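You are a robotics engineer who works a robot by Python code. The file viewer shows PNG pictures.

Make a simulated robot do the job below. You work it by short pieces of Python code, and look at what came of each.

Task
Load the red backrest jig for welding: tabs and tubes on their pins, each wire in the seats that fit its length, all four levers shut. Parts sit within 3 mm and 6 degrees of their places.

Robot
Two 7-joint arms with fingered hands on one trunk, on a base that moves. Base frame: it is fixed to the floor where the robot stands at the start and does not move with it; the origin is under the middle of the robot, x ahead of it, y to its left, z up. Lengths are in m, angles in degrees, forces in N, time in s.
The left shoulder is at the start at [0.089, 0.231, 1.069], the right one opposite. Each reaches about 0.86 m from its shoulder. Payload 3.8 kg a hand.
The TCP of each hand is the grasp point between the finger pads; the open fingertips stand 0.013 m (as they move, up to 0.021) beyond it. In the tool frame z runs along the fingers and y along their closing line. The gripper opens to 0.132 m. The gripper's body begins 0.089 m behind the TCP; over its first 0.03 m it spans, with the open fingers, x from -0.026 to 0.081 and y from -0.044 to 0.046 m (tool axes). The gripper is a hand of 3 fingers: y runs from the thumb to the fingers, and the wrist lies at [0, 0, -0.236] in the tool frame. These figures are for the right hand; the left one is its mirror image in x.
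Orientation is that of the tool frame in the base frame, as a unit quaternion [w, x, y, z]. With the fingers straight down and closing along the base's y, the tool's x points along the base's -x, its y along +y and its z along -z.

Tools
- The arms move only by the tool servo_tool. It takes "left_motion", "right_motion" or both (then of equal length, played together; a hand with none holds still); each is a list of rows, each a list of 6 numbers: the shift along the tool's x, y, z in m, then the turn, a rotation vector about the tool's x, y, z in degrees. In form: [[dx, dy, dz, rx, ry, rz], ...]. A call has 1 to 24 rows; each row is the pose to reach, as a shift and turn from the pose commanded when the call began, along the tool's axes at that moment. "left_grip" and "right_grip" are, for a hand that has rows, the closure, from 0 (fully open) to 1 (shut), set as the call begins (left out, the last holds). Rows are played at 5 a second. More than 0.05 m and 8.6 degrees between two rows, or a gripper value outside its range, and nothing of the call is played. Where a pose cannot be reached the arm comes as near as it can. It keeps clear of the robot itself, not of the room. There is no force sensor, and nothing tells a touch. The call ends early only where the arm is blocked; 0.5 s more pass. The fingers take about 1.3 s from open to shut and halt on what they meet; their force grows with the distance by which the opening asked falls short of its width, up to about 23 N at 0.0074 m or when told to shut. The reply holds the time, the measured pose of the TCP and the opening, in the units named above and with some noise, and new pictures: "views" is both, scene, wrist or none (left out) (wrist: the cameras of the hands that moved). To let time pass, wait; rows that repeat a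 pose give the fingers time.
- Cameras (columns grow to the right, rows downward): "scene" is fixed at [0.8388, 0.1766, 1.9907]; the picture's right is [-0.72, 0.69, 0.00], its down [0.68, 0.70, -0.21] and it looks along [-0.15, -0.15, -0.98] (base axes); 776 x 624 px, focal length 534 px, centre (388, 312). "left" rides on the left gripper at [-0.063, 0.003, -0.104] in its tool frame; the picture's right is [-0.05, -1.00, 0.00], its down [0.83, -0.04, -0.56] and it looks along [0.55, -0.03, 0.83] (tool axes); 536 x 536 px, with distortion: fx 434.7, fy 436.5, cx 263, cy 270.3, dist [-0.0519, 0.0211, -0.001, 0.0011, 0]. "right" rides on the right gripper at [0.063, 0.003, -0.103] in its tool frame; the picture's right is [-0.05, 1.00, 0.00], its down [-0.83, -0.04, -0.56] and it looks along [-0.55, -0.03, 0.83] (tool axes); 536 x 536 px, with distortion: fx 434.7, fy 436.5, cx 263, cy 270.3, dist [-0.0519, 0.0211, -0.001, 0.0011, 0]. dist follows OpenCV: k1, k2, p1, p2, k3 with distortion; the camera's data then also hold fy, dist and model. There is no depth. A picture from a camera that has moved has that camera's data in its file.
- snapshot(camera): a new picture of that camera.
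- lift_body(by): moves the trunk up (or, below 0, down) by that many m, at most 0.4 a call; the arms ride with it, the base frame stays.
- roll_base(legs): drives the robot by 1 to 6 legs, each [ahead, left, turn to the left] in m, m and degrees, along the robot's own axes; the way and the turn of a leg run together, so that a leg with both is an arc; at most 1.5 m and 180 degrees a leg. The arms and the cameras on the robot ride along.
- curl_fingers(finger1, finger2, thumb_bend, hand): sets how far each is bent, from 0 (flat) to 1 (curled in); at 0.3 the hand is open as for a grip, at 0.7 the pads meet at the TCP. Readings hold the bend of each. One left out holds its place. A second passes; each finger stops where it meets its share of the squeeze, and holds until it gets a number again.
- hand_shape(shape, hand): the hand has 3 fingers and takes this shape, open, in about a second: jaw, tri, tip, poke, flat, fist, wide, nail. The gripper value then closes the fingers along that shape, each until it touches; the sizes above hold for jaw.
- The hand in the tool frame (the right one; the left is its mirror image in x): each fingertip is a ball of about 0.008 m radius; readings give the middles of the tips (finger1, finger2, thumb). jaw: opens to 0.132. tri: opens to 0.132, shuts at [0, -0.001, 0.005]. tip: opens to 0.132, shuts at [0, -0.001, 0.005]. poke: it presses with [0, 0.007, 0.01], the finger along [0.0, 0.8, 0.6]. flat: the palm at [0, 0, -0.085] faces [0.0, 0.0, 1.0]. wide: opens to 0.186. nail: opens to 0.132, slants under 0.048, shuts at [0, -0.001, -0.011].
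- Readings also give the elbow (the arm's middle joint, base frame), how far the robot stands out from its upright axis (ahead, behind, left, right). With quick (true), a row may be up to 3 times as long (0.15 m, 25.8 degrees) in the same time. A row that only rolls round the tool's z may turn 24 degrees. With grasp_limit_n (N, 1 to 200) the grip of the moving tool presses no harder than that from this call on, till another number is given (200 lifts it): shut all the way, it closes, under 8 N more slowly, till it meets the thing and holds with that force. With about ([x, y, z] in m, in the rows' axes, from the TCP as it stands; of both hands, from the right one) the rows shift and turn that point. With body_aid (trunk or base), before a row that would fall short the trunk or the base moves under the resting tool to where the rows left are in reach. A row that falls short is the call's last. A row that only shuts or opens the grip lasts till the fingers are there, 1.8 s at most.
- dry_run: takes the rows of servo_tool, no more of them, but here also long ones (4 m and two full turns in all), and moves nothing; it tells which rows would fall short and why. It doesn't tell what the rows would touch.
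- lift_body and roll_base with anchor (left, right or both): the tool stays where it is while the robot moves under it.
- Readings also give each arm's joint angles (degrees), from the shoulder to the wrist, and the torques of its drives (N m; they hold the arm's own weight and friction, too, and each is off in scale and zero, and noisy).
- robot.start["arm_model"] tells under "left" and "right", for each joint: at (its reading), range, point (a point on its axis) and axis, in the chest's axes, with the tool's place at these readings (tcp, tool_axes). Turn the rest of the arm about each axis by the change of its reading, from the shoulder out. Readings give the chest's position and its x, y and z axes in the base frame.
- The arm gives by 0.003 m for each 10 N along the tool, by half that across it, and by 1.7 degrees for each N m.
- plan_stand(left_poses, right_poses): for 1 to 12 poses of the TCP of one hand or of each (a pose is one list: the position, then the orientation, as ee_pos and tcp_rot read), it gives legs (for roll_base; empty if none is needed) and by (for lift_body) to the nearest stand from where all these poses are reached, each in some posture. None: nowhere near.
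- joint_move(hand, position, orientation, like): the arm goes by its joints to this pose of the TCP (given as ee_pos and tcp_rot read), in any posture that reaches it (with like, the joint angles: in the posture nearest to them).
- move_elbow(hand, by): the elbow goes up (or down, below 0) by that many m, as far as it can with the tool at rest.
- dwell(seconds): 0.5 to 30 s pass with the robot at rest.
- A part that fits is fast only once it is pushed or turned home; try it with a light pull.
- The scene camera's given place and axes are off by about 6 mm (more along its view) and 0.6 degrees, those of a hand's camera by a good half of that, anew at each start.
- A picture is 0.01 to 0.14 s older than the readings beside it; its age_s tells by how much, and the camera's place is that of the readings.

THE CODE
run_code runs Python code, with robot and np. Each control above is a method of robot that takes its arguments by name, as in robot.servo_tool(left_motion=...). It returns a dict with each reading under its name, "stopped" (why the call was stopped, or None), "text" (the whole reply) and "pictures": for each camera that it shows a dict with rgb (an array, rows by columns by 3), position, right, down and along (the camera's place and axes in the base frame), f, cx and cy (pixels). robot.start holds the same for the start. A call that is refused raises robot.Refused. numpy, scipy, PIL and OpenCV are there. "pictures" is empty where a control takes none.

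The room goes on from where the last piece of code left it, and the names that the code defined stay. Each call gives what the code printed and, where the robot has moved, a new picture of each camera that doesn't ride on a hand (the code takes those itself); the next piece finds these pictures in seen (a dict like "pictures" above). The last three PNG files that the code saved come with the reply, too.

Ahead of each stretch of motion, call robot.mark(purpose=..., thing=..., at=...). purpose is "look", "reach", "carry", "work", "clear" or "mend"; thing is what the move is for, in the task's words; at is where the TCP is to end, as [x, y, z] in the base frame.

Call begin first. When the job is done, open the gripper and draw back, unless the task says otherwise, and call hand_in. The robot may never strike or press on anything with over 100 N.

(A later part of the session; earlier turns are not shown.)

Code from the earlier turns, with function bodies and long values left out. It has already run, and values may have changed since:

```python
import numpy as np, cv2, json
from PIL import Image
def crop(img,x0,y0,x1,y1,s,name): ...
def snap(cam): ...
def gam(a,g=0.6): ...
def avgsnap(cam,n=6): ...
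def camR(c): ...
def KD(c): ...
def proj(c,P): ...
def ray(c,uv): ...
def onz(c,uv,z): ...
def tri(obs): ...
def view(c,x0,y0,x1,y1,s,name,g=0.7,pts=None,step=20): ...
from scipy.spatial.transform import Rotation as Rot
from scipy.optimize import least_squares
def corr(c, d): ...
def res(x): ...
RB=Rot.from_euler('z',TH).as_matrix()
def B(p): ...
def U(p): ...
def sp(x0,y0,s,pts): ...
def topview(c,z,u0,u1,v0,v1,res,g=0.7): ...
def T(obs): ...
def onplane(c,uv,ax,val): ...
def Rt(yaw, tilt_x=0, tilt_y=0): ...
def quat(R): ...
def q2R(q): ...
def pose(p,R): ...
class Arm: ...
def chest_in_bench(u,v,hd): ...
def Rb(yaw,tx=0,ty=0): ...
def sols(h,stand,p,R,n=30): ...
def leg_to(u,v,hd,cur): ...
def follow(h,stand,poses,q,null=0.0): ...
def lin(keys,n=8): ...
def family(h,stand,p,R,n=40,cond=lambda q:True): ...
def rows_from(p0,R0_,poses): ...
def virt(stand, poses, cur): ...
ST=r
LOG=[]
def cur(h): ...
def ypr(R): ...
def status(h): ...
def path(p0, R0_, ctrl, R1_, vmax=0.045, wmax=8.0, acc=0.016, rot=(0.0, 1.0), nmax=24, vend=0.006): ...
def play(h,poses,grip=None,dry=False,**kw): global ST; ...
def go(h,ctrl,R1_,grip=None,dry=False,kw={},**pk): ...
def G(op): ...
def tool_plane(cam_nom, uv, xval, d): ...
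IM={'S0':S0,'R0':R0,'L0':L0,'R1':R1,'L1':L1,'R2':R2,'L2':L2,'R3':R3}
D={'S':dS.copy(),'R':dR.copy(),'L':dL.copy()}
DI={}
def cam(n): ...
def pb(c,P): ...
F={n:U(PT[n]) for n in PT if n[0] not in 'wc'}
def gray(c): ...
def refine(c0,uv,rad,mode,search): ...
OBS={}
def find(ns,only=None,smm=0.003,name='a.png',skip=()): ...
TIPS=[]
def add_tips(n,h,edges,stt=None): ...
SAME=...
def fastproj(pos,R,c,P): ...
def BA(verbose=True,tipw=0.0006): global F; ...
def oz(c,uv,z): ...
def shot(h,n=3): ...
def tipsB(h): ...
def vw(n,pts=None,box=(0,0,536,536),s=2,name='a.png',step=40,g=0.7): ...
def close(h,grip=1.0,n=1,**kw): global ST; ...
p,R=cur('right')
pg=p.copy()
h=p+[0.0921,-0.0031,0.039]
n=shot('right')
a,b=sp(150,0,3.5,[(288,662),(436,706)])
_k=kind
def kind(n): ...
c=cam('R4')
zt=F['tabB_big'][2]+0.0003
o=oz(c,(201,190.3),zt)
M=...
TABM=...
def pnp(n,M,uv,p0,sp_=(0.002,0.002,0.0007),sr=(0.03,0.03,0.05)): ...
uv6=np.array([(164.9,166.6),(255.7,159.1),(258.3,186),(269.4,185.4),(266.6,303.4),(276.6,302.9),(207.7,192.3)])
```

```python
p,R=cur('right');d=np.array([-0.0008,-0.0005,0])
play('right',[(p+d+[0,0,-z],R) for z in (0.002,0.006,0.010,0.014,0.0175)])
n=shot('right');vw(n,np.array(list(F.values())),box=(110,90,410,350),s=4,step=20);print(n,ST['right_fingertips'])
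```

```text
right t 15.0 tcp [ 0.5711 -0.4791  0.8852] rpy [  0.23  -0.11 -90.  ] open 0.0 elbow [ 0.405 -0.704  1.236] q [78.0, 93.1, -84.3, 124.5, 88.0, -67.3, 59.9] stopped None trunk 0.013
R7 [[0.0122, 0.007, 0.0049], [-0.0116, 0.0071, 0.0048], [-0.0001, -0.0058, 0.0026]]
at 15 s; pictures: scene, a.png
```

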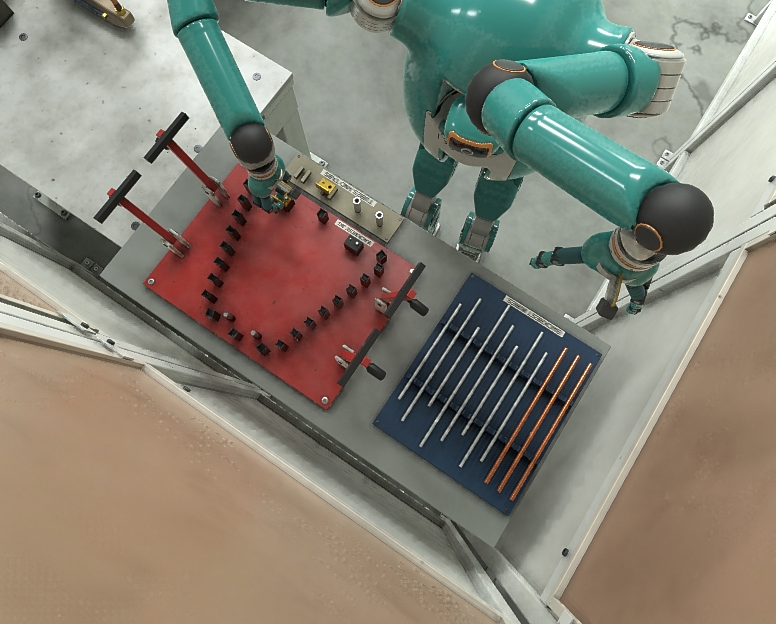

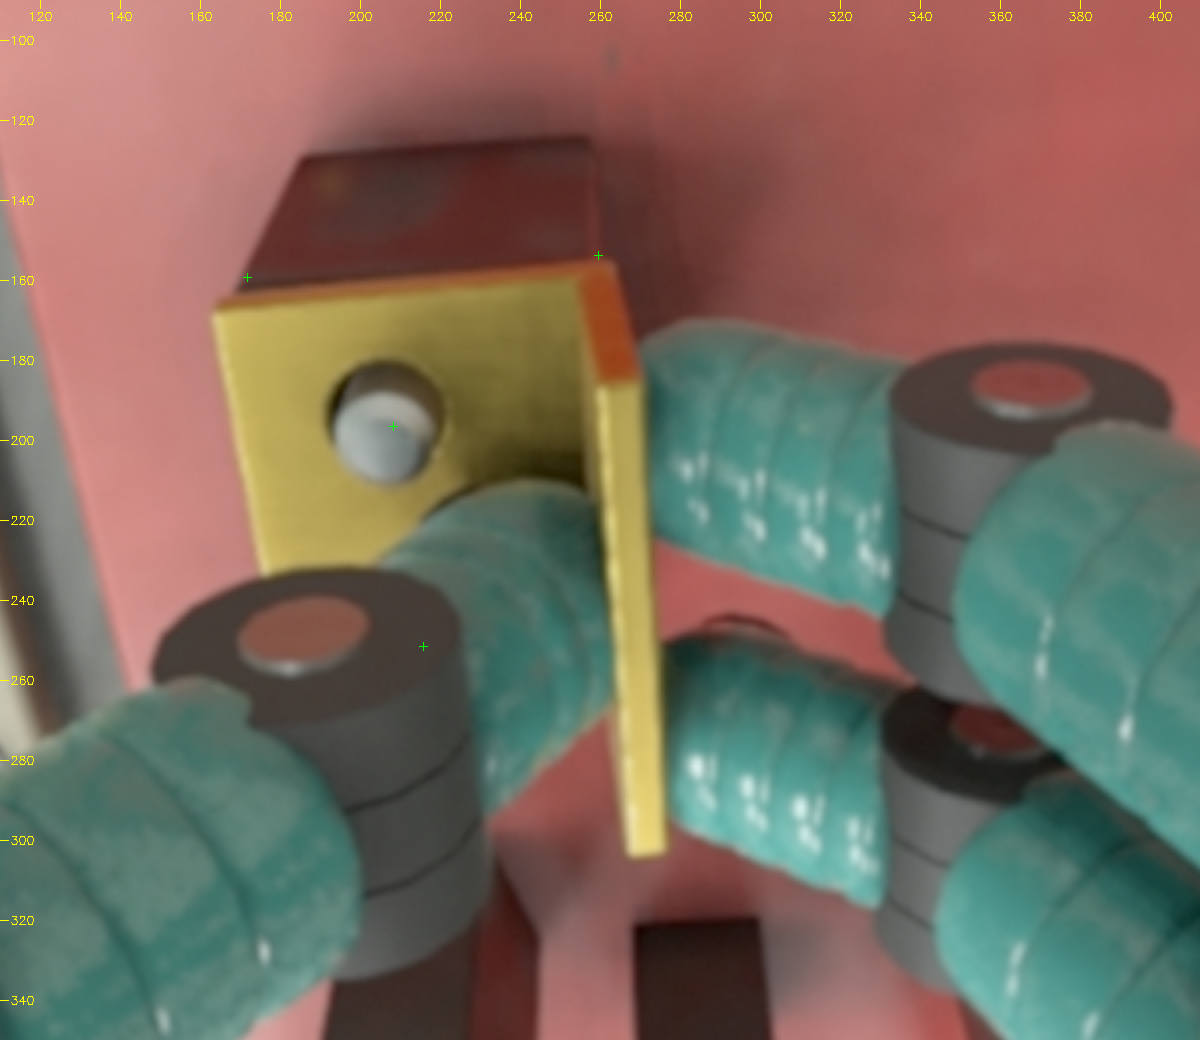

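```python
MOUNT={}
def mount(h):
    ns=[n for n in IM if n[0]==h[0].upper() and 'tcp' in IM[n]]
    t=[IM[n]['tcp'][1].T@(U(IM[n]['position'])-IM[n]['tcp'][0]) for n in ns];Rs=[IM[n]['tcp'][1].T@RB.T@camR(IM[n]).T for n in ns]
    print(np.array(t));return t,Rs
t,Rs=mount('right')
for i in range(3):
    c=snap('right');print(U(c['position']),c['age_s'])
print(U(IM['R6']['position']),U(IM['R7']['position']))
for h_,p_,s_ in LOG: print(p_[0],U(s_['right_ee_pos'])-p_[0],s_['right_joint torques'])
print(ST['text'])
```

```text
[[ 0.063   0.0022 -0.1046]
 [ 0.0644  0.0037 -0.1036]
 [ 0.0646  0.0012 -0.1042]
 [ 0.0635  0.0038 -0.1041]
 [ 0.0639  0.0032 -0.1033]]
[ 0.5738 -0.4149  0.9884] 0.033
[ 0.5738 -0.4149  0.9884] 0.033
[ 0.5738 -0.4149  0.9884] 0.033
[ 0.5756 -0.4146  1.0032] [ 0.5738 -0.4149  0.9884]
[ 0.55 -0.42  0.99] [0.0009 0.0014 0.0002] [9.17, 4.13, 6.45, -1.95, -0.12, 0.05, -0.11]
[ 0.4797 -0.4743  0.86  ] [ 0.0015 -0.0011 -0.0002] [6.31, 5.92, 5.31, -0.17, -0.15, 0.05, -0.06]
[ 0.4794 -0.4752  0.8598] [ 0.0004 -0.0012  0.0001] [6.14, 6.65, 5.29, 0.37, -0.08, 0.05, -0.16]
[ 0.5715 -0.4792  0.8991] [0.0002 0.0011 0.    ] [9.18, 6.44, 6.77, -0.74, -0.15, 0.06, -0.1]
[ 0.5709 -0.4786  0.8816] [ 0.0002 -0.0005  0.0036] [7.65, 5.66, 5.5, -1.18, -0.12, -0.11, -0.19]
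clock: 15.0
left_ee_pos: [0.4771, 0.2272, 1.2353]
left_tcp_rot: [0.001, -0.2, 0.98, 0.001]
left_opening: 0.1321
left_shape: jaw
left_bend: [0.3, 0.3, 0.3]
left_fingertips: [[-0.0124, 0.0739, 0.0052], [0.0117, 0.0739, 0.005], [-0.0006, -0.0746, 0.0039]]
left_joint angles: [139.3, -13.5, 97.5, 94.8, -116.6, -114.9, 30.5]
left_joint torques: [8.51, 6.3, -7.36, -2.47, 0.04, 0.06, -0.05]
left_elbow: [0.4167, -0.0339, 1.3365]
right_ee_pos: [0.6612, -0.3441, 0.8852]
right_tcp_rot: [0.002, 0.626, 0.78, 0.001]
right_opening: 0.0
right_shape: jaw
right_bend: [0.7, 0.7, 0.71]
right_fingertips: [[0.0122, 0.007, 0.0049], [-0.0116, 0.0071, 0.0048], [-0.0001, -0.0058, 0.0026]]
right_joint angles: [78.0, 93.1, -84.3, 124.5, 88.0, -67.3, 59.9]
right_joint torques: [7.65, 5.66, 5.5, -1.18, -0.12, -0.11, -0.19]
right_elbow: [0.5477, -0.5995, 1.2363]
right joints allow a turn about the tool's z of: [110.0, -230.0]
trunk travel left (down, up): [-0.469, 0.013]
robot x, y, heading: [0.2012, -0.1571, 23.1]
stands out: [0.494, 0.28, 0.333, 0.612]
chest position: [0.1933, -0.1643, 1.1754]
chest axes: [[0.9069, 0.3845, -0.1725], [-0.3904, 0.9206, -0.0003], [0.1587, 0.0677, 0.985]]
at 15 s; pictures: none, as the robot has not moved
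```

```python
Rm=Rot.from_matrix(Rs).mean().as_matrix();print(Rm.T)
MOUNT['right']=(np.array([0.0637,0.003,-0.1040]),Rm)
def tcp_from(c,h):
    t,Rm=MOUNT[h];Rc_=RB.T@camR(c).T;R=Rc_@Rm.T;return U(c['position'])-R@t,R
CMD={'right':LOG[-1][1]}
def play(h,poses,grip=None,dry=False,**kw):
    global ST
    p0,R0_=CMD[h]; rows=rows_from(p0,R0_,poses)
    if dry: return robot.dry_run(**{h+'_motion':rows})['text']
    a={h+'_motion':rows}
    if grip is not None: a[h+'_grip']=float(grip)
    ST=robot.servo_tool(**a,**kw); LOG.append((h,poses[-1],ST)); CMD[h]=poses[-1]; status(h)
    print('  miss mm',((cur(h)[0]-CMD[h][0])*1000).round(1),len(rows),'rows')
    if ST['stopped']: print(ST['text']); raise RuntimeError('stopped')
    return ST
def go(h,ctrl,R1_,grip=None,dry=False,kw={},pre=[],**pk):
    p0,R0_=pre[-1] if pre else CMD[h]; ps=list(pre)+path(p0,R0_,ctrl,R1_,**pk)
    if dry: print(len(ps),'rows')
    return play(h,ps,grip,dry,**kw)
def shot(h,n=3):
    k=h[0].upper(); i=1+max(int(x[1:]) for x in IM if x[0]==k); nm=k+str(i)
    IM[nm]=avgsnap(h,n)
    if h!='scene':
        IM[nm]['tcp']=cur(h); IM[nm]['st']={a:b for a,b in ST.items() if a!='pictures'}
        if h in MOUNT:
            IM[nm]['tc']=tcp_from(IM[nm],h);print(nm,'tcp by camera',IM[nm]['tc'][0],ypr(IM[nm]['tc'][1]).round(2),'- cmd',((IM[nm]['tc'][0]-CMD[h][0])*1000).round(1))
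    return nm
p,R=CMD['right'];gA=np.array([0.4853,-0.4240,0.8600])
robot.mark(purpose='reach',thing='second tab',at=[float(x) for x in B(gA)])
go('right',[p+[0,0,0.045],gA+[0,0,0.06],gA+[0,0,0.017]],Rb(-90),grip=G(0.02),pre=[(p+[0,0,0.002],R)],vmax=0.03,acc=0.009,vend=0.004)
n=shot('right');vw(n,np.r_[list(F.values()),tipsB('right')])
m=shot('scene');vw(m,box=(260,160,400,270),s=7,name='b.png',step=20)
```

```text
[[-0.0519  0.9987  0.0004]
 [-0.8306 -0.043  -0.5553]
 [-0.5545 -0.0291  0.8317]]
right t 17.3 tcp [ 0.4831 -0.4262  0.8776] rpy [ -0.02  -0.16 -90.25] open 0.021 elbow [ 0.418 -0.689  1.228] q [78.7, 90.6, -86.0, 143.3, 78.1, -69.0, 83.1] stopped None trunk 0.013
  miss mm [-2.2 -2.2  0.6] 10 rows
R8 tcp by camera [ 0.4824 -0.4244  0.8774] [  0.06  -0.16 -90.17] - cmd [-2.9 -0.4  0.4]
at 17 s; pictures: scene, a.png, b.png
```

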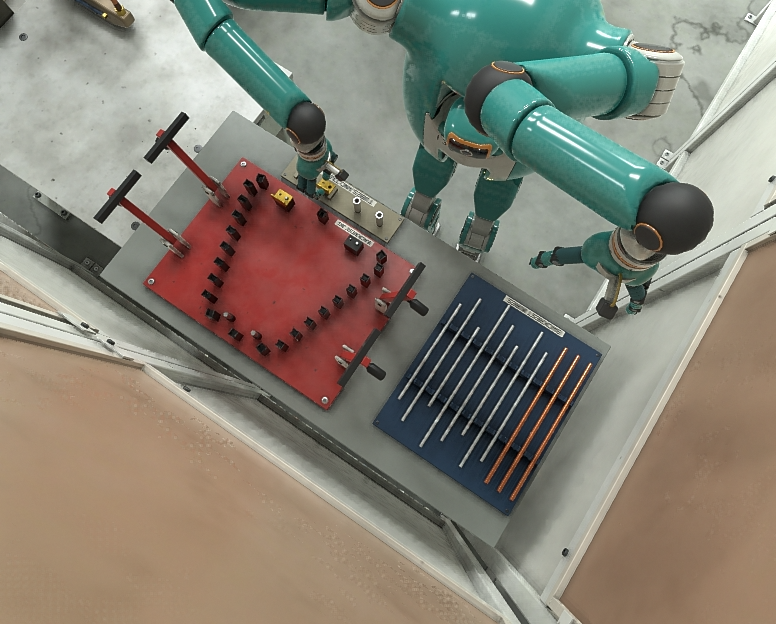

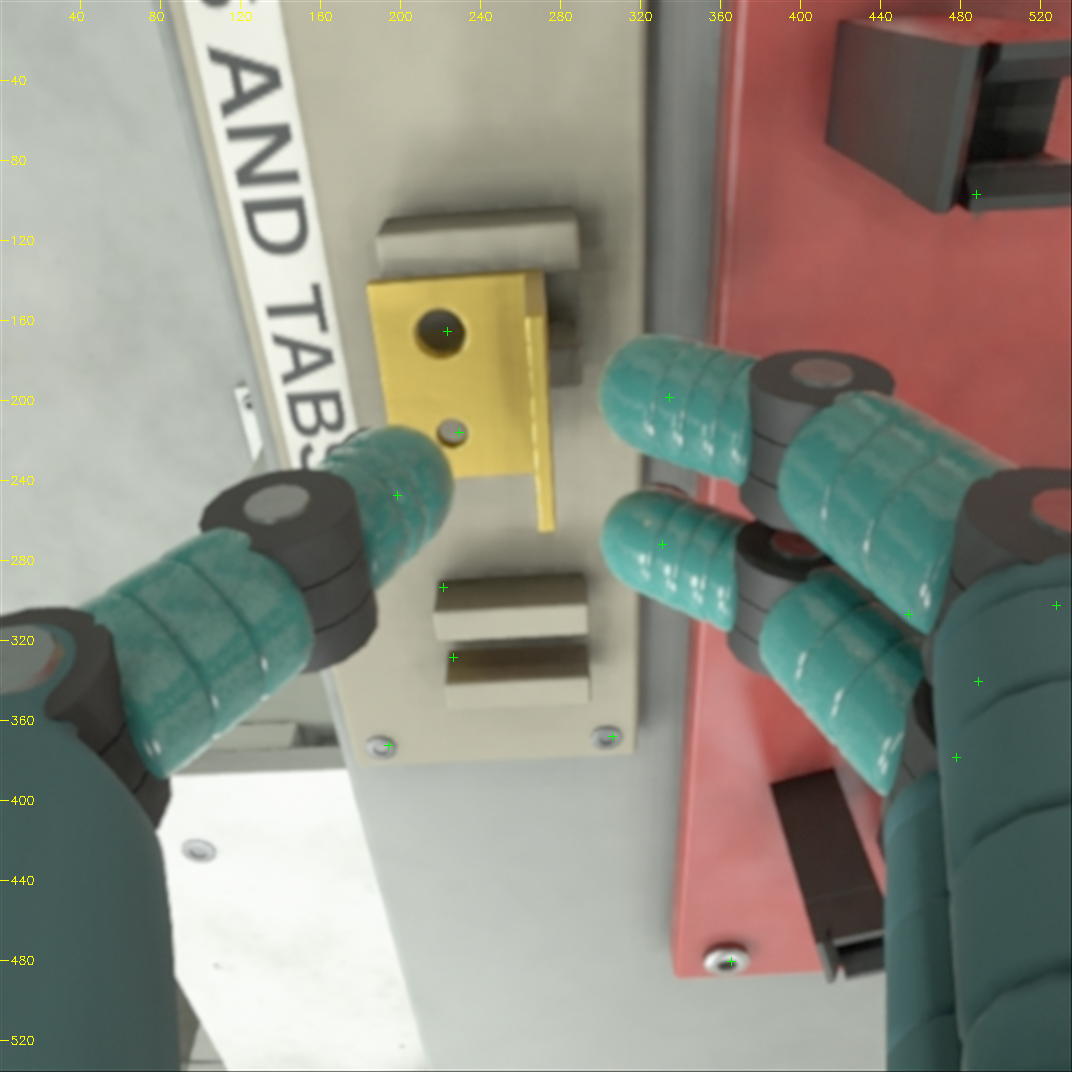

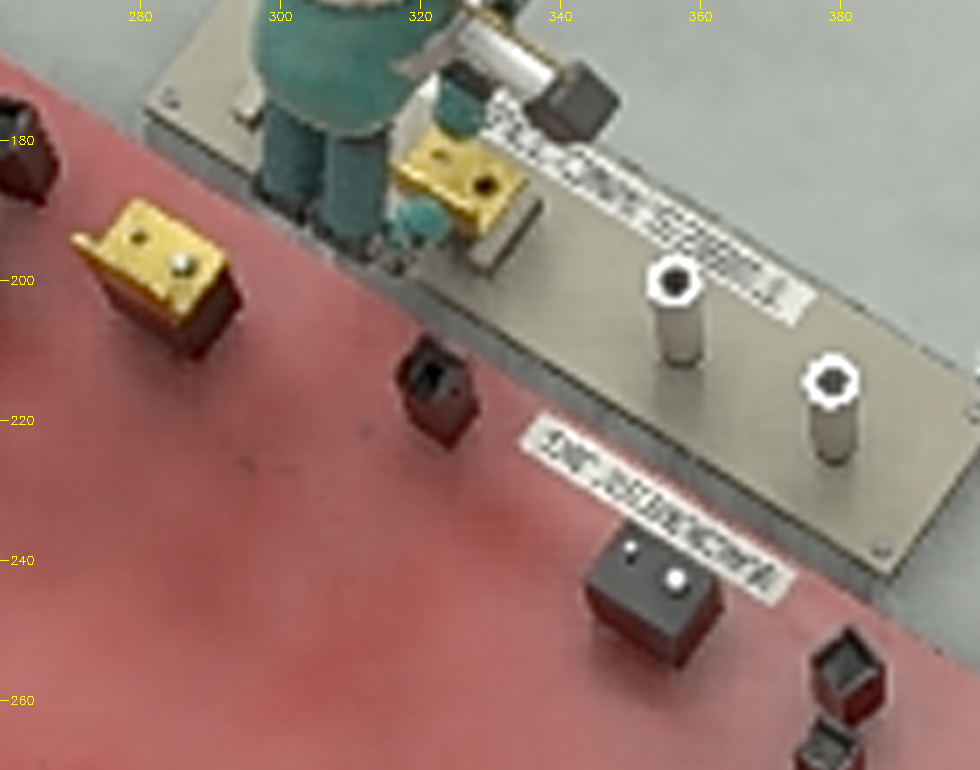

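```python
import inspect
for k in ['tabB_big','tabB_sm']: pass
OBS['R8','tabA_big']=np.array([220.5,167.0]);OBS['R8','tabA_sm']=np.array([226.2,216.6]);OBS['R8','tray_nr']=np.array([190.5,373.2]);OBS['R8','tray_fr']=np.array([303,368.3]);OBS['R8','jig_nr']=np.array([363.3,480.4])
PRI=np.array([.0006]*3+[.0013]*3)
def BA(verbose=False,tipw=0.0009,quiet=True):
    global F
    ims=[n for n in IM if any(k[0]==n for k in OBS)];hi=[n for n in ims if n[0]!='S'];fs=[k for k in F if any(o[1]==k for o in OBS)]
    by={n:([fs.index(k[1]) for k in OBS if k[0]==n],np.array([OBS[k] for k in OBS if k[0]==n])) for n in ims}
    Rn={n:camR(IM[n]) for n in ims};X0=np.array([F[k] for k in fs])
    tipn=[(n,P,np.c_[cv2.undistortPoints(e.reshape(-1,1,2),*KD(IM[n])).reshape(-1,2),np.ones(len(e))]) for n,P,e in TIPS]
    sm=np.array([(fs.index(a),fs.index(b)) for a,b in SAME if a in fs and b in fs])
    def unpack(x): return x[:18].reshape(3,6),x[18:18+6*len(hi)].reshape(-1,6),x[18+6*len(hi):-1].reshape(-1,3),x[-1]
    def res(x,det=False):
        d,di,X,rad=unpack(x);r=[];XB=X@RB.T;dd={}
        for n in ims:
            e=d['SRL'.index(n[0])]+(di[hi.index(n)] if n in hi else 0)
            pos=IM[n]['position']+Rn[n].T@e[:3];R=cv2.Rodrigues(e[3:])[0].T@Rn[n]
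            idx,uv=by[n];er=fastproj(pos,R,IM[n],XB[idx])-uv;dd[n]=er
            z=(XB[idx]-pos)@R[2]
            er=er/np.hypot(0.25 if n[0]=='S' else 0.35,0.00015*IM[n]['f']/z)[:,None];er=er.ravel()
            r.append(np.sign(er)*np.sqrt(2*4*(np.sqrt(1+er*er/4)-1)))
        tr=[]
        for n,P,dn in tipn:   # P in the nominal camera frame
            e=d['SRL'.index(n[0])];w=dn@cv2.Rodrigues(e[3:])[0].T;w/=np.linalg.norm(w,axis=1,keepdims=True);tr.append(np.linalg.norm(np.cross(w,P-e[:3]),axis=1)-rad)
        if det: return dd,tr
        r+=[t/tipw/np.sqrt(len(t)/2) for t in tr]
        r+=[d[0]/np.array([.005,.005,.01,.008,.008,.008]),(d[1:]/np.array([.003,.003,.005,.005,.005,.005])).ravel(),(di/PRI).ravel(),[(rad-0.008)/0.0005]]
        r.append((X[sm[:,0],2]-X[sm[:,1],2])/0.0002);r.append(((X-X0)/0.02).ravel())
        return np.concatenate(r)
    x0=np.r_[D['S'],D['R'],D['L'],np.concatenate([DI.get(n,np.zeros(6)) for n in hi]),X0.ravel(),0.008]
    s=least_squares(res,x0,x_scale=0.001,max_nfev=15,ftol=1e-4)
    d,di,X,rad=unpack(s.x)
    for i,k in enumerate('SRL'): D[k]=d[i].copy()
    for i,n in enumerate(hi): DI[n]=di[i].copy()
    F.update({k:X[i].copy() for i,k in enumerate(fs)})
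    sd=np.sqrt(np.diag(np.linalg.inv(s.jac.T@s.jac)));sD,_,sX,_=unpack(sd)
    dd,tr=res(s.x,True)
    print('cost',round(s.cost,1),'n',len(OBS),'rad',round(rad,4),'tips',[float(np.round(t.mean()*1000,1)) for t in tr])
    print(np.c_[(d*1000).round(1),(sD*1000).round(1)])
    for n in ims:
        bad=[(fs[i],e.round(1).tolist()) for i,e in zip(by[n][0],dd[n]) if np.abs(e).max()>1.2]
        if bad or not quiet or n in ims[-2:]: print(n,'rms',np.sqrt((dd[n]**2).mean()).round(2),(DI[n]*1000).round(1) if n in hi else '',bad)
    if verbose:
        for i,k in enumerate(fs): print(k,F[k],(sX[i]*1000).round(1))
def tip_cam(h,tip):
    t,Rm=MOUNT[h];return Rm.T@(np.array(tip)-t)
old=list(TIPS);TIPS.clear()
tp3=[[0.0106,0.0278,0.0054],[-0.0121,0.0281,0.0051],[-0.0006,-0.0289,0.004]];tp4=IM['R4']['st']['right_fingertips']
for j,(n_,P,e) in enumerate(old): TIPS.append((n_,tip_cam('right',(tp3 if j<3 else tp4)[j%3]),e))
BA()
def tcp_true(n):
    h='right' if n[0]=='R' else 'left';return tcp_from(corr(IM[n],DI.get(n,np.zeros(6))),h)
for n_ in ['R4','R6','R8']: print(n_,tcp_true(n_)[0],IM[n_]['tcp'][0],ypr(tcp_true(n_)[1]))
for k in ['tabA_big','tabA_sm','blkL_big','blkL_sm','blkR_big']: print(k,F[k])
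```

```text
cost 40.3 n 99 rad 0.0083 tips [-0.0, 0.1, 0.2, -0.0, -0.0, 0.3]
[[ 2.3 -1.2 10.4 -0.   8.4 -2.4  3.2  3.1  2.3  2.6  2.6  1.8]
 [-0.7  2.1  5.1  2.5  1.9  6.5  0.4  0.6  1.3  1.6  1.7  1.8]
 [-1.   0.8 -4.5 -1.9  0.7 -2.6  1.9  2.   1.8  3.7  3.3  2.9]]
R6 rms 0.35 [-0.4 -0.1 -0.4 -0.6 -0.7  0.6] []
R8 rms 0.22 [ 0.8 -0.1 -0.  -0.1  1.  -0.1] []
R4 [ 0.4813 -0.4755  0.8594] [ 0.4812 -0.4754  0.8598] [  0.081   -0.1106 -90.1132]
R6 [ 0.572  -0.4781  0.8995] [ 0.5717 -0.4781  0.8991] [  0.0034  -0.0691 -90.1572]
R8 [ 0.4833 -0.4243  0.8773] [ 0.4831 -0.4262  0.8776] [  0.1042  -0.1643 -90.1329]
tabA_big [ 0.4693 -0.4147  0.8416]
tabA_sm [ 0.4694 -0.4328  0.8417]
blkL_big [ 0.5546 -0.2788  0.8715]
blkL_sm [ 0.5546 -0.2969  0.8719]
blkR_big [ 0.555  -0.4695  0.8715]
at 17 s; pictures: none, as the robot has not moved
```

```python
def sync(n):
    h='right' if n[0]=='R' else 'left';CMD[h]=tcp_true(n)
sync('R8')
gA=np.array([0.4848,-0.4240,0.8603])
go('right',[gA+[0,0,0.008],gA],Rb(-90),vmax=0.008,acc=0.004,vend=0.003)
close('right')
n=shot('right');nA=n
d=F['blkL_big']-F['tabA_big'];d[2]=0
p,R=CMD['right'];h=p+d+[0,0,0.039]
robot.mark(purpose='carry',thing='second tab',at=[float(x) for x in B(h-[0,0,0.016])])
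go('right',[p+[0,0,0.06],p+[0.03,0.04,0.07],h+[-0.01,-0.02,0.025],h],R,vmax=0.03,acc=0.009,vend=0.003)
n=shot('right');vw(n,np.array(list(F.values())))
a=vw(nA,box=(150,130,330,320),s=3.5,name=None,step=20);b=vw(n,np.array(list(F.values())),box=(150,130,330,320),s=3.5,name=None,step=20)
Image.fromarray(np.hstack([a,b])).save('b.png')
```

```text
right t 18.4 tcp [ 0.4855 -0.4229  0.8608] rpy [  0.16  -0.02 -89.59] open 0.021 elbow [ 0.427 -0.688  1.216] q [76.6, 88.8, -87.0, 142.1, 74.9, -67.9, 83.5] stopped None trunk 0.013
  miss mm [0.7 1.1 0.5] 4 rows
right t 19.9 tcp [ 0.4857 -0.4231  0.8606] rpy [  0.14  -0.18 -89.59] open 0.0007 elbow [ 0.427 -0.688  1.216] q [76.6, 88.8, -87.0, 142.1, 74.8, -67.9, 83.5] stopped None trunk 0.013
 tips [[0.0118, 0.0067, 0.0056], [-0.0123, 0.0075, 0.0048], [-0.0001, -0.0078, 0.0032]]
R9 tcp by camera [ 0.4839 -0.4229  0.8611] [  0.23  -0.15 -89.67] - cmd [-0.9  1.1  0.8]
right t 22.5 tcp [ 0.5709 -0.2877  0.8977] rpy [ -0.21   0.27 -89.68] open 0.001 elbow [ 0.526 -0.576  1.2  ] q [89.0, 62.6, -81.9, 120.1, 87.5, -77.3, 86.8] stopped None trunk 0.013
  miss mm [ 0.8  0.4 -1.6] 11 rows
R10 tcp by camera [ 0.5691 -0.2876  0.9003] [ -0.16   0.2  -89.65] - cmd [-0.9  0.5  1. ]
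at 23 s; pictures: scene, a.png, b.png
```

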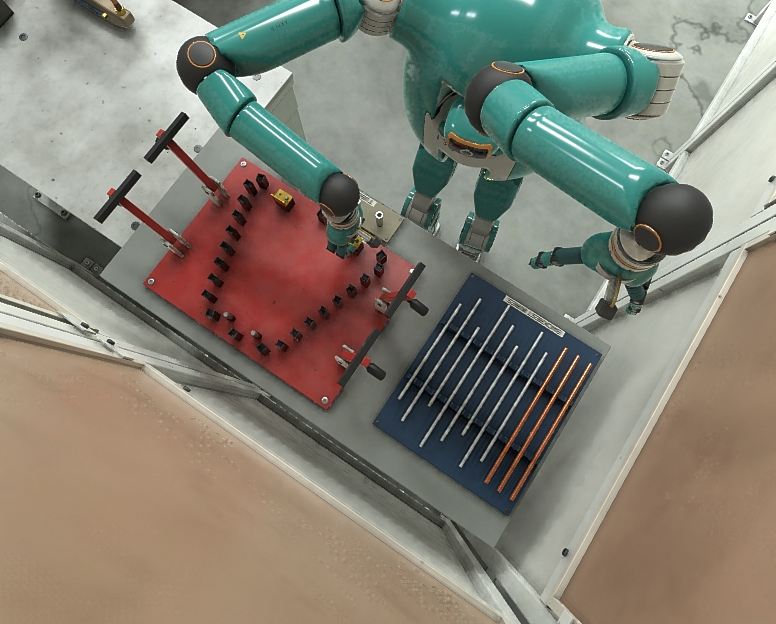

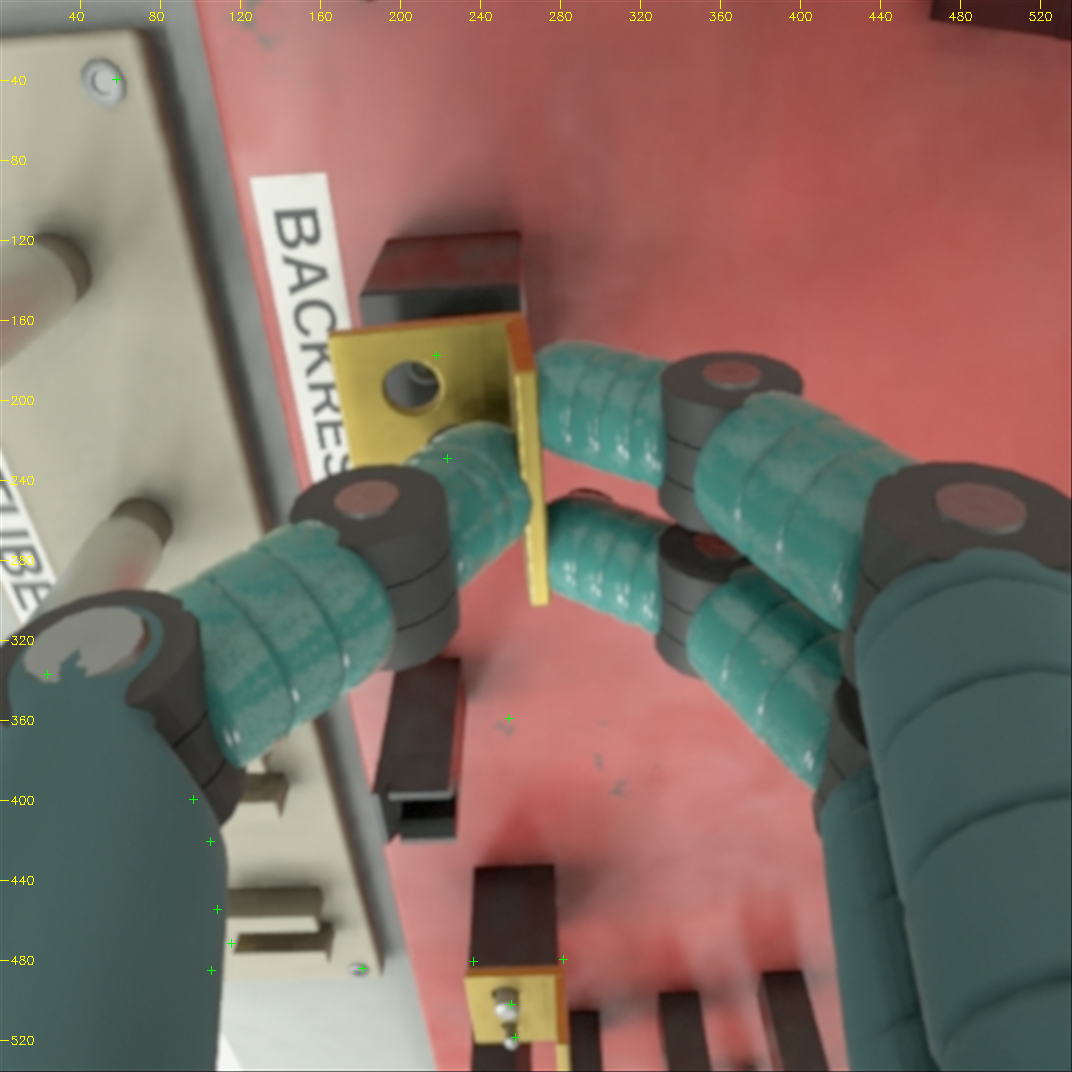

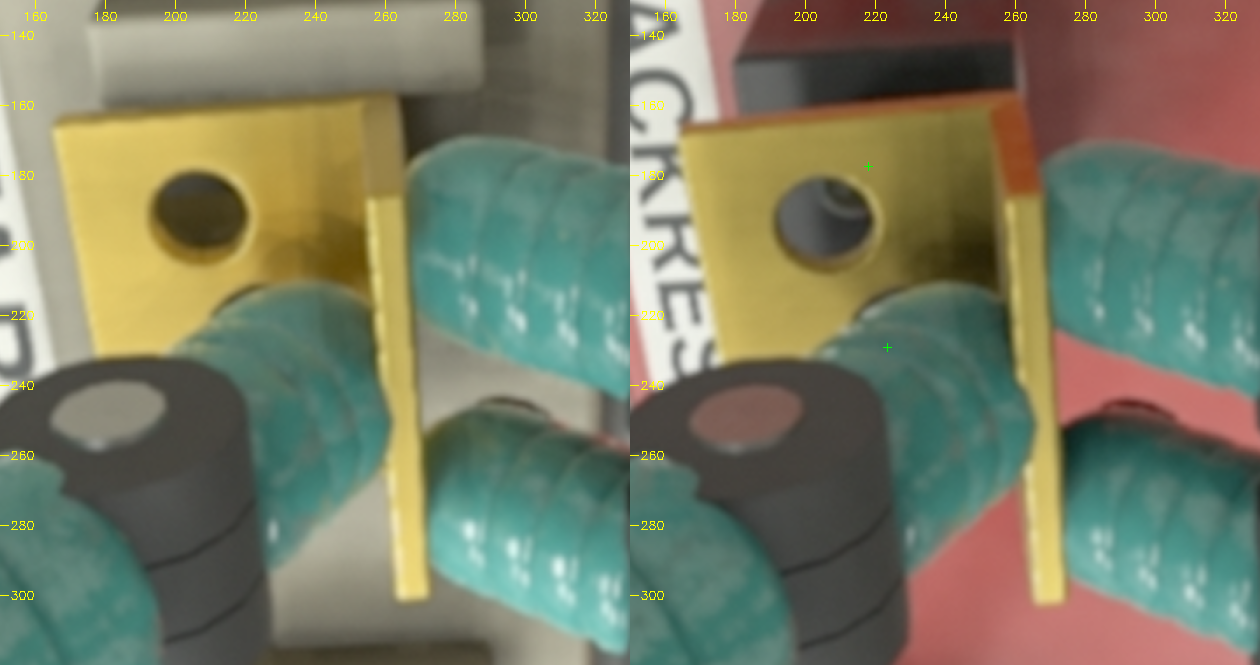

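```python
OBS['R10','tray_fl']=np.array([51.8,41.2]);OBS['R10','tray_fr']=np.array([179.3,484.6]);OBS['R10','blkR_big']=np.array([253.3,505.3]);OBS['R10','blkR_sm']=np.array([255.6,521.8]);OBS['R10','sp4']=np.array([253,363.8])
F['bL1']=F['bR1']+F['blkL_big']-F['blkR_big'];F['bL2']=F['bR2']+F['blkL_big']-F['blkR_big'];SAME+= [('bL1','bR1'),('bL2','bR2')]
OBS['R10','bL1']=np.array([180.0,147.3]);OBS['R10','bL2']=np.array([259.6,142.4])
BA()
uv10=np.array(sp(150,130,3.5,[(680-630,134),(991-630,108),(1006-630,197),(1042-630,195),(1034-630,604),(1065-630,602),(828-630,223)]))
pp,RR=pnp('R10',TABM,uv10,F['blkL_big']+[0,0,0.0105],sp_=(0.002,0.002,0.001))
print('big',pp+RR@[0,0,-0.003]-F['blkL_big'],'small',pp+RR@[0,-0.018,-0.003]-F['blkL_sm'])
print(F['bL1']-F['blkL_big'],F['bR1']-F['blkR_big'],F['bL2']-F['blkL_big'],F['bR2']-F['blkR_big'])
pp6,RR6=pnp('R6',TABM,uv6,F['blkR_big']+[0,0,0.0105],sp_=(0.002,0.002,0.001));print(pp6+RR6@[0,0,-0.003]-F['blkR_big'])
print(tcp_true('R10')[0])
```

```text
cost 49.9 n 106 rad 0.0083 tips [-0.1, 0.0, 0.3, -0.0, -0.1, 0.4]
[[ 3.9 -3.8 11.6 -1.4  7.3 -2.8  3.1  3.1  2.2  2.5  2.6  1.7]
 [-0.7  1.9  4.2  0.3  2.3  6.6  0.4  0.5  1.2  1.4  1.7  1.7]
 [-0.5  1.3 -5.  -2.5  1.1 -2.6  1.9  1.9  1.8  3.7  3.3  2.9]]
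R8 rms 0.22 [ 0.8  0.1 -0.1 -0.3  1.  -0.2] []
R10 rms 0.29 [ 0.7 -0.7  0.6 -0.2  0.2  0.4] []
res [ 0.8 -0.5 -0.3 -0.6 -0.6  0.3  0.5 -0.1 -0.3  0.3  0.5  0.  -0.5  0.5]
pose [ 0.5529 -0.2785  0.8831] [0.18 3.9  0.57]
big [-0.0014 -0.0002  0.0063] small [-0.0013 -0.0001  0.0059]
[-0.0104  0.0086 -0.0083] [-0.0102  0.0086 -0.0083] [ 0.0149  0.0088 -0.0083] [ 0.0151  0.0086 -0.0083]
res [ 0.9 -0.5 -0.7 -0.5 -0.3  0.3  0.2 -0.1  0.2  0.3 -0.1 -0.1 -0.2  0.6]
pose [ 0.5555 -0.4681  0.8848] [0.63 2.75 0.27]
[0.0007 0.0004 0.0081]
[ 0.5699 -0.2873  0.8994]
at 23 s; pictures: none, as the robot has not moved
```

```python
sync('R10');p,R=CMD['right']
def about(p,R,piv,rv,d):
    Q=Rot.from_rotvec(rv,degrees=True).as_matrix();return piv+Q@(p-piv)+np.array(d),Q@R
ps=[about(p,R,pp,np.array([0,-3.0,-0.4])*f,[0.0013*f,0.0001*f,-z]) for f,z in [(0.7,0.0005),(1,0.002),(1,0.006),(1,0.0105),(1,0.0145)]]
play('right',ps)
n=shot('right');vw(n,np.array(list(F.values())),box=(110,90,410,350),s=4,step=20);print(n,ST['right_fingertips'])
```

```text
right t 24.0 tcp [ 0.5711 -0.2883  0.8882] rpy [  3.11   0.15 -89.99] open 0.001 elbow [ 0.527 -0.579  1.197] q [87.9, 62.1, -83.0, 122.2, 81.8, -76.3, 90.5] stopped None trunk 0.013
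  miss mm [ 0.9 -0.9  2.4] 5 rows
R11 tcp by camera [ 0.5717 -0.2875  0.8859] [  3.14   0.3  -89.94] - cmd [ 1.5 -0.2  0.1]
R11 [[0.0118, 0.0067, 0.0056], [-0.0117, 0.007, 0.0043], [-0.0001, -0.0067, 0.0029]]
at 24 s; pictures: scene, a.png
```

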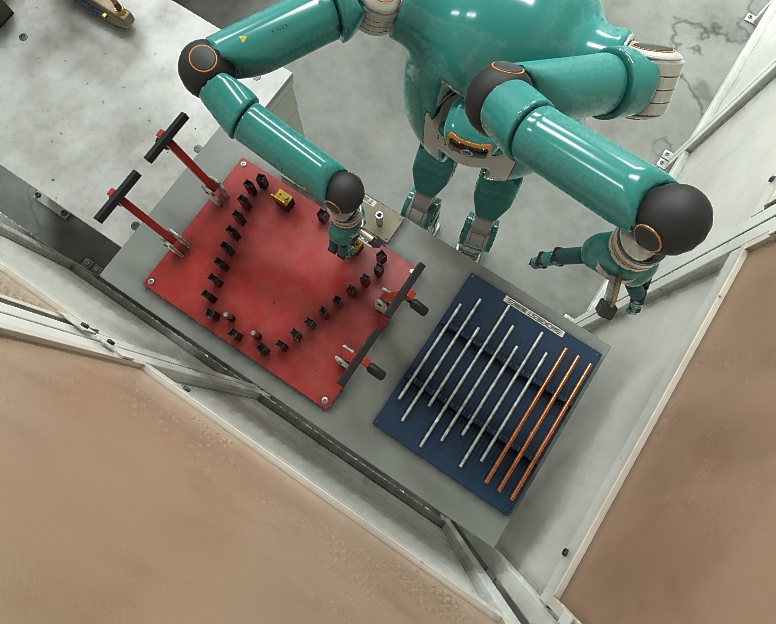

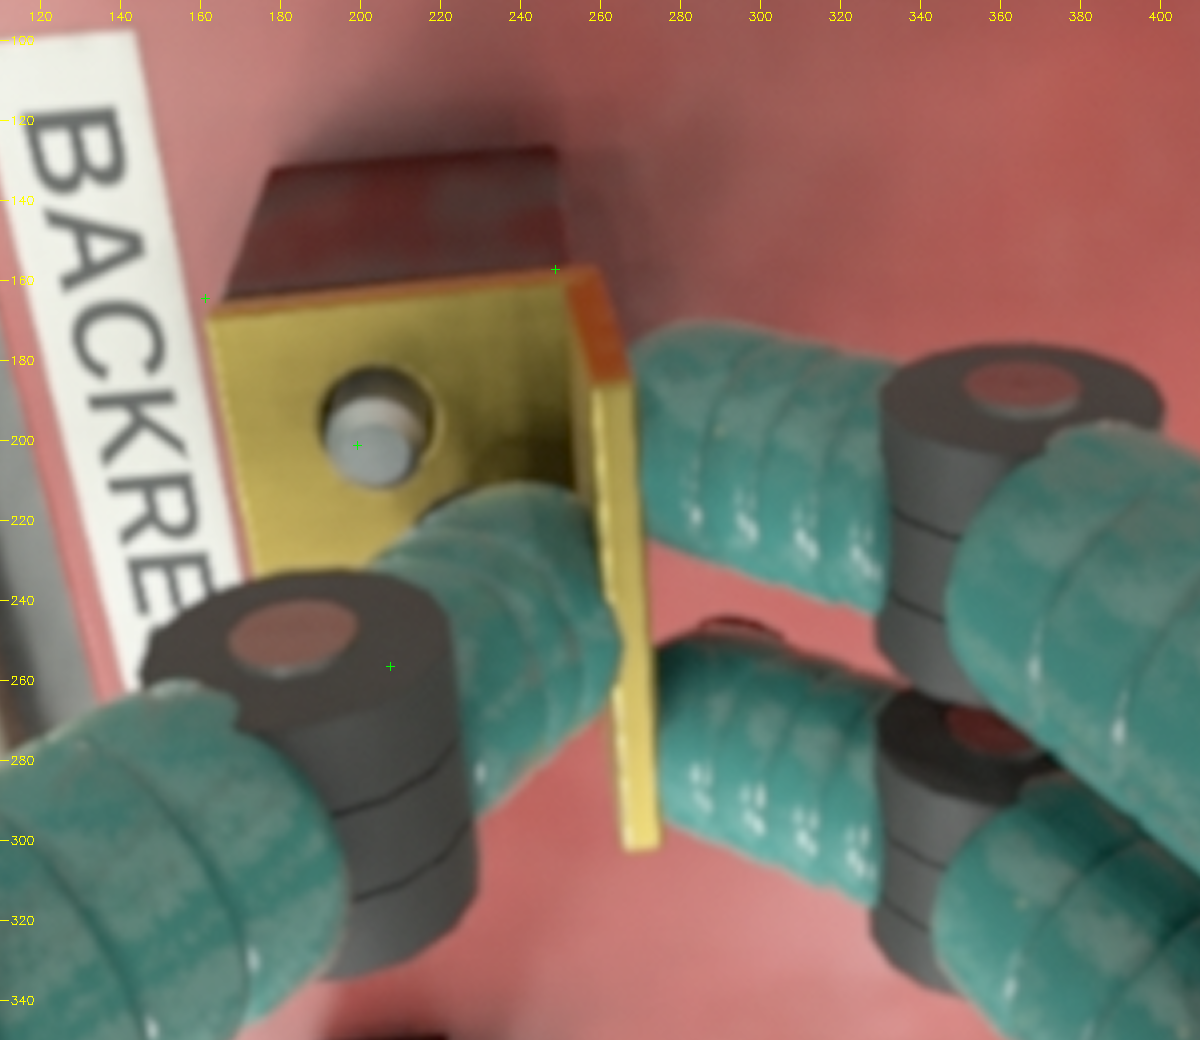

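```python
def vert(k,zs): return np.array([[F[k][0],F[k][1],z] for z in zs])
zs=np.arange(0.83,0.895,0.01)
a=vw('R0',np.r_[vert('pinL',zs),vert('pinR',zs)],box=(185,455,265,515),s=9,name=None,step=10)
b=vw('R2',np.r_[vert('pinL',zs),vert('pinR',zs)],box=(85,262,165,322),s=9,name=None,step=10)
Image.fromarray(np.hstack([a,b])).save('a.png')
a=vw('R0',np.r_[vert('tube1',zs),vert('tube2',zs)],box=(130,235,230,315),s=7,name=None,step=10,g=1.2)
b=vw('R11',np.r_[vert('tube1',zs),vert('tube2',zs)],box=(0,100,120,380),s=2,name=None,step=20,g=1.2)
Image.fromarray(np.hstack([a,b])).save('b.png')
for k in ['pinL','pinR','tube1','tube2']: print(k,F[k],[round(float((B(F[k])-cam(n_)['position'])@cam(n_)['along']),4) for n_ in ('R0','R2')])
print(F['sp1'],F['tray_fl'])
```

```text
pinL [ 0.8393 -0.3463  0.878 ] [0.6024, 0.5623]
pinR [ 0.8396 -0.4178  0.878 ] [0.6129, 0.5571]
tube1 [ 0.4763 -0.2724  0.8834] [0.3928, 0.3633]
tube2 [ 0.4761 -0.3324  0.8834] [0.4015, 0.3588]
[ 0.7586 -0.3623  0.8315] [ 0.496  -0.2401  0.8289]
at 24 s; pictures: a.png, b.png
```

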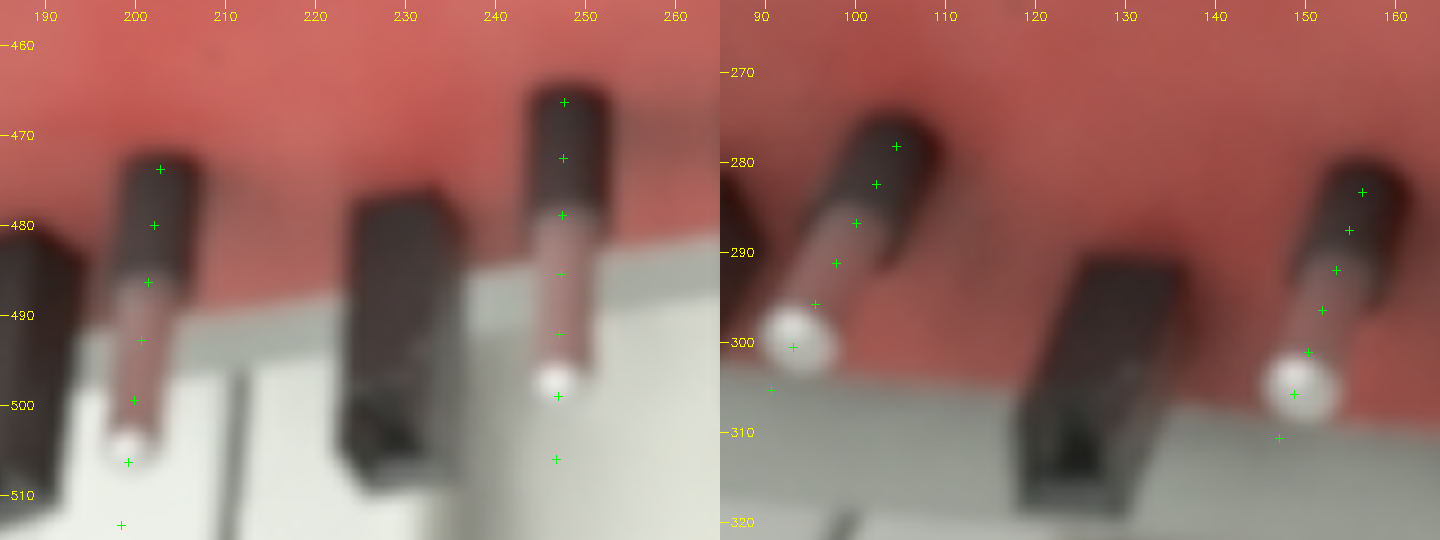

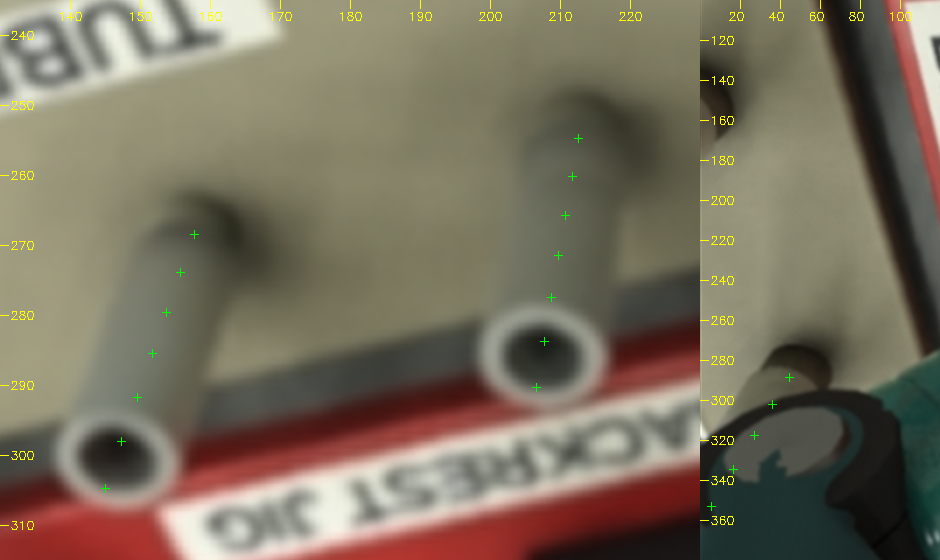

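```python
p,R=CMD['right'];t1=F['tube1']+[-0.0025,0,0]
robot.mark(purpose='reach',thing='tube',at=[float(x) for x in B(t1-[0,0,0.007])])
go('right',[p+[0,0,0.05],t1+[0,0,0.055],t1+[0,0,0.022]],Rb(-90),grip=G(0.03),pre=[(p+[0,0,0.001],R)],vmax=0.03,acc=0.009,vend=0.003,rot=(0.25,0.9))
n=shot('right');vw(n,np.r_[list(F.values()),tipsB('right'),vert('tube1',zs)])
m=shot('scene');vw(m,box=(260,160,400,270),s=7,name='b.png',step=20)
```

```text
right t 26.2 tcp [ 0.4744 -0.2742  0.9049] rpy [  0.39  -0.12 -90.  ] open 0.0307 elbow [ 0.536 -0.557  1.2  ] q [90.8, 59.4, -82.5, 137.6, 83.6, -79.4, 108.5] stopped None trunk 0.013
  miss mm [ 0.6 -1.7 -0.5] 10 rows
R12 tcp by camera [ 0.475  -0.2748  0.9033] [  0.28  -0.12 -89.97] - cmd [ 1.2 -2.3 -2. ]
at 26 s; pictures: scene, a.png, b.png
```

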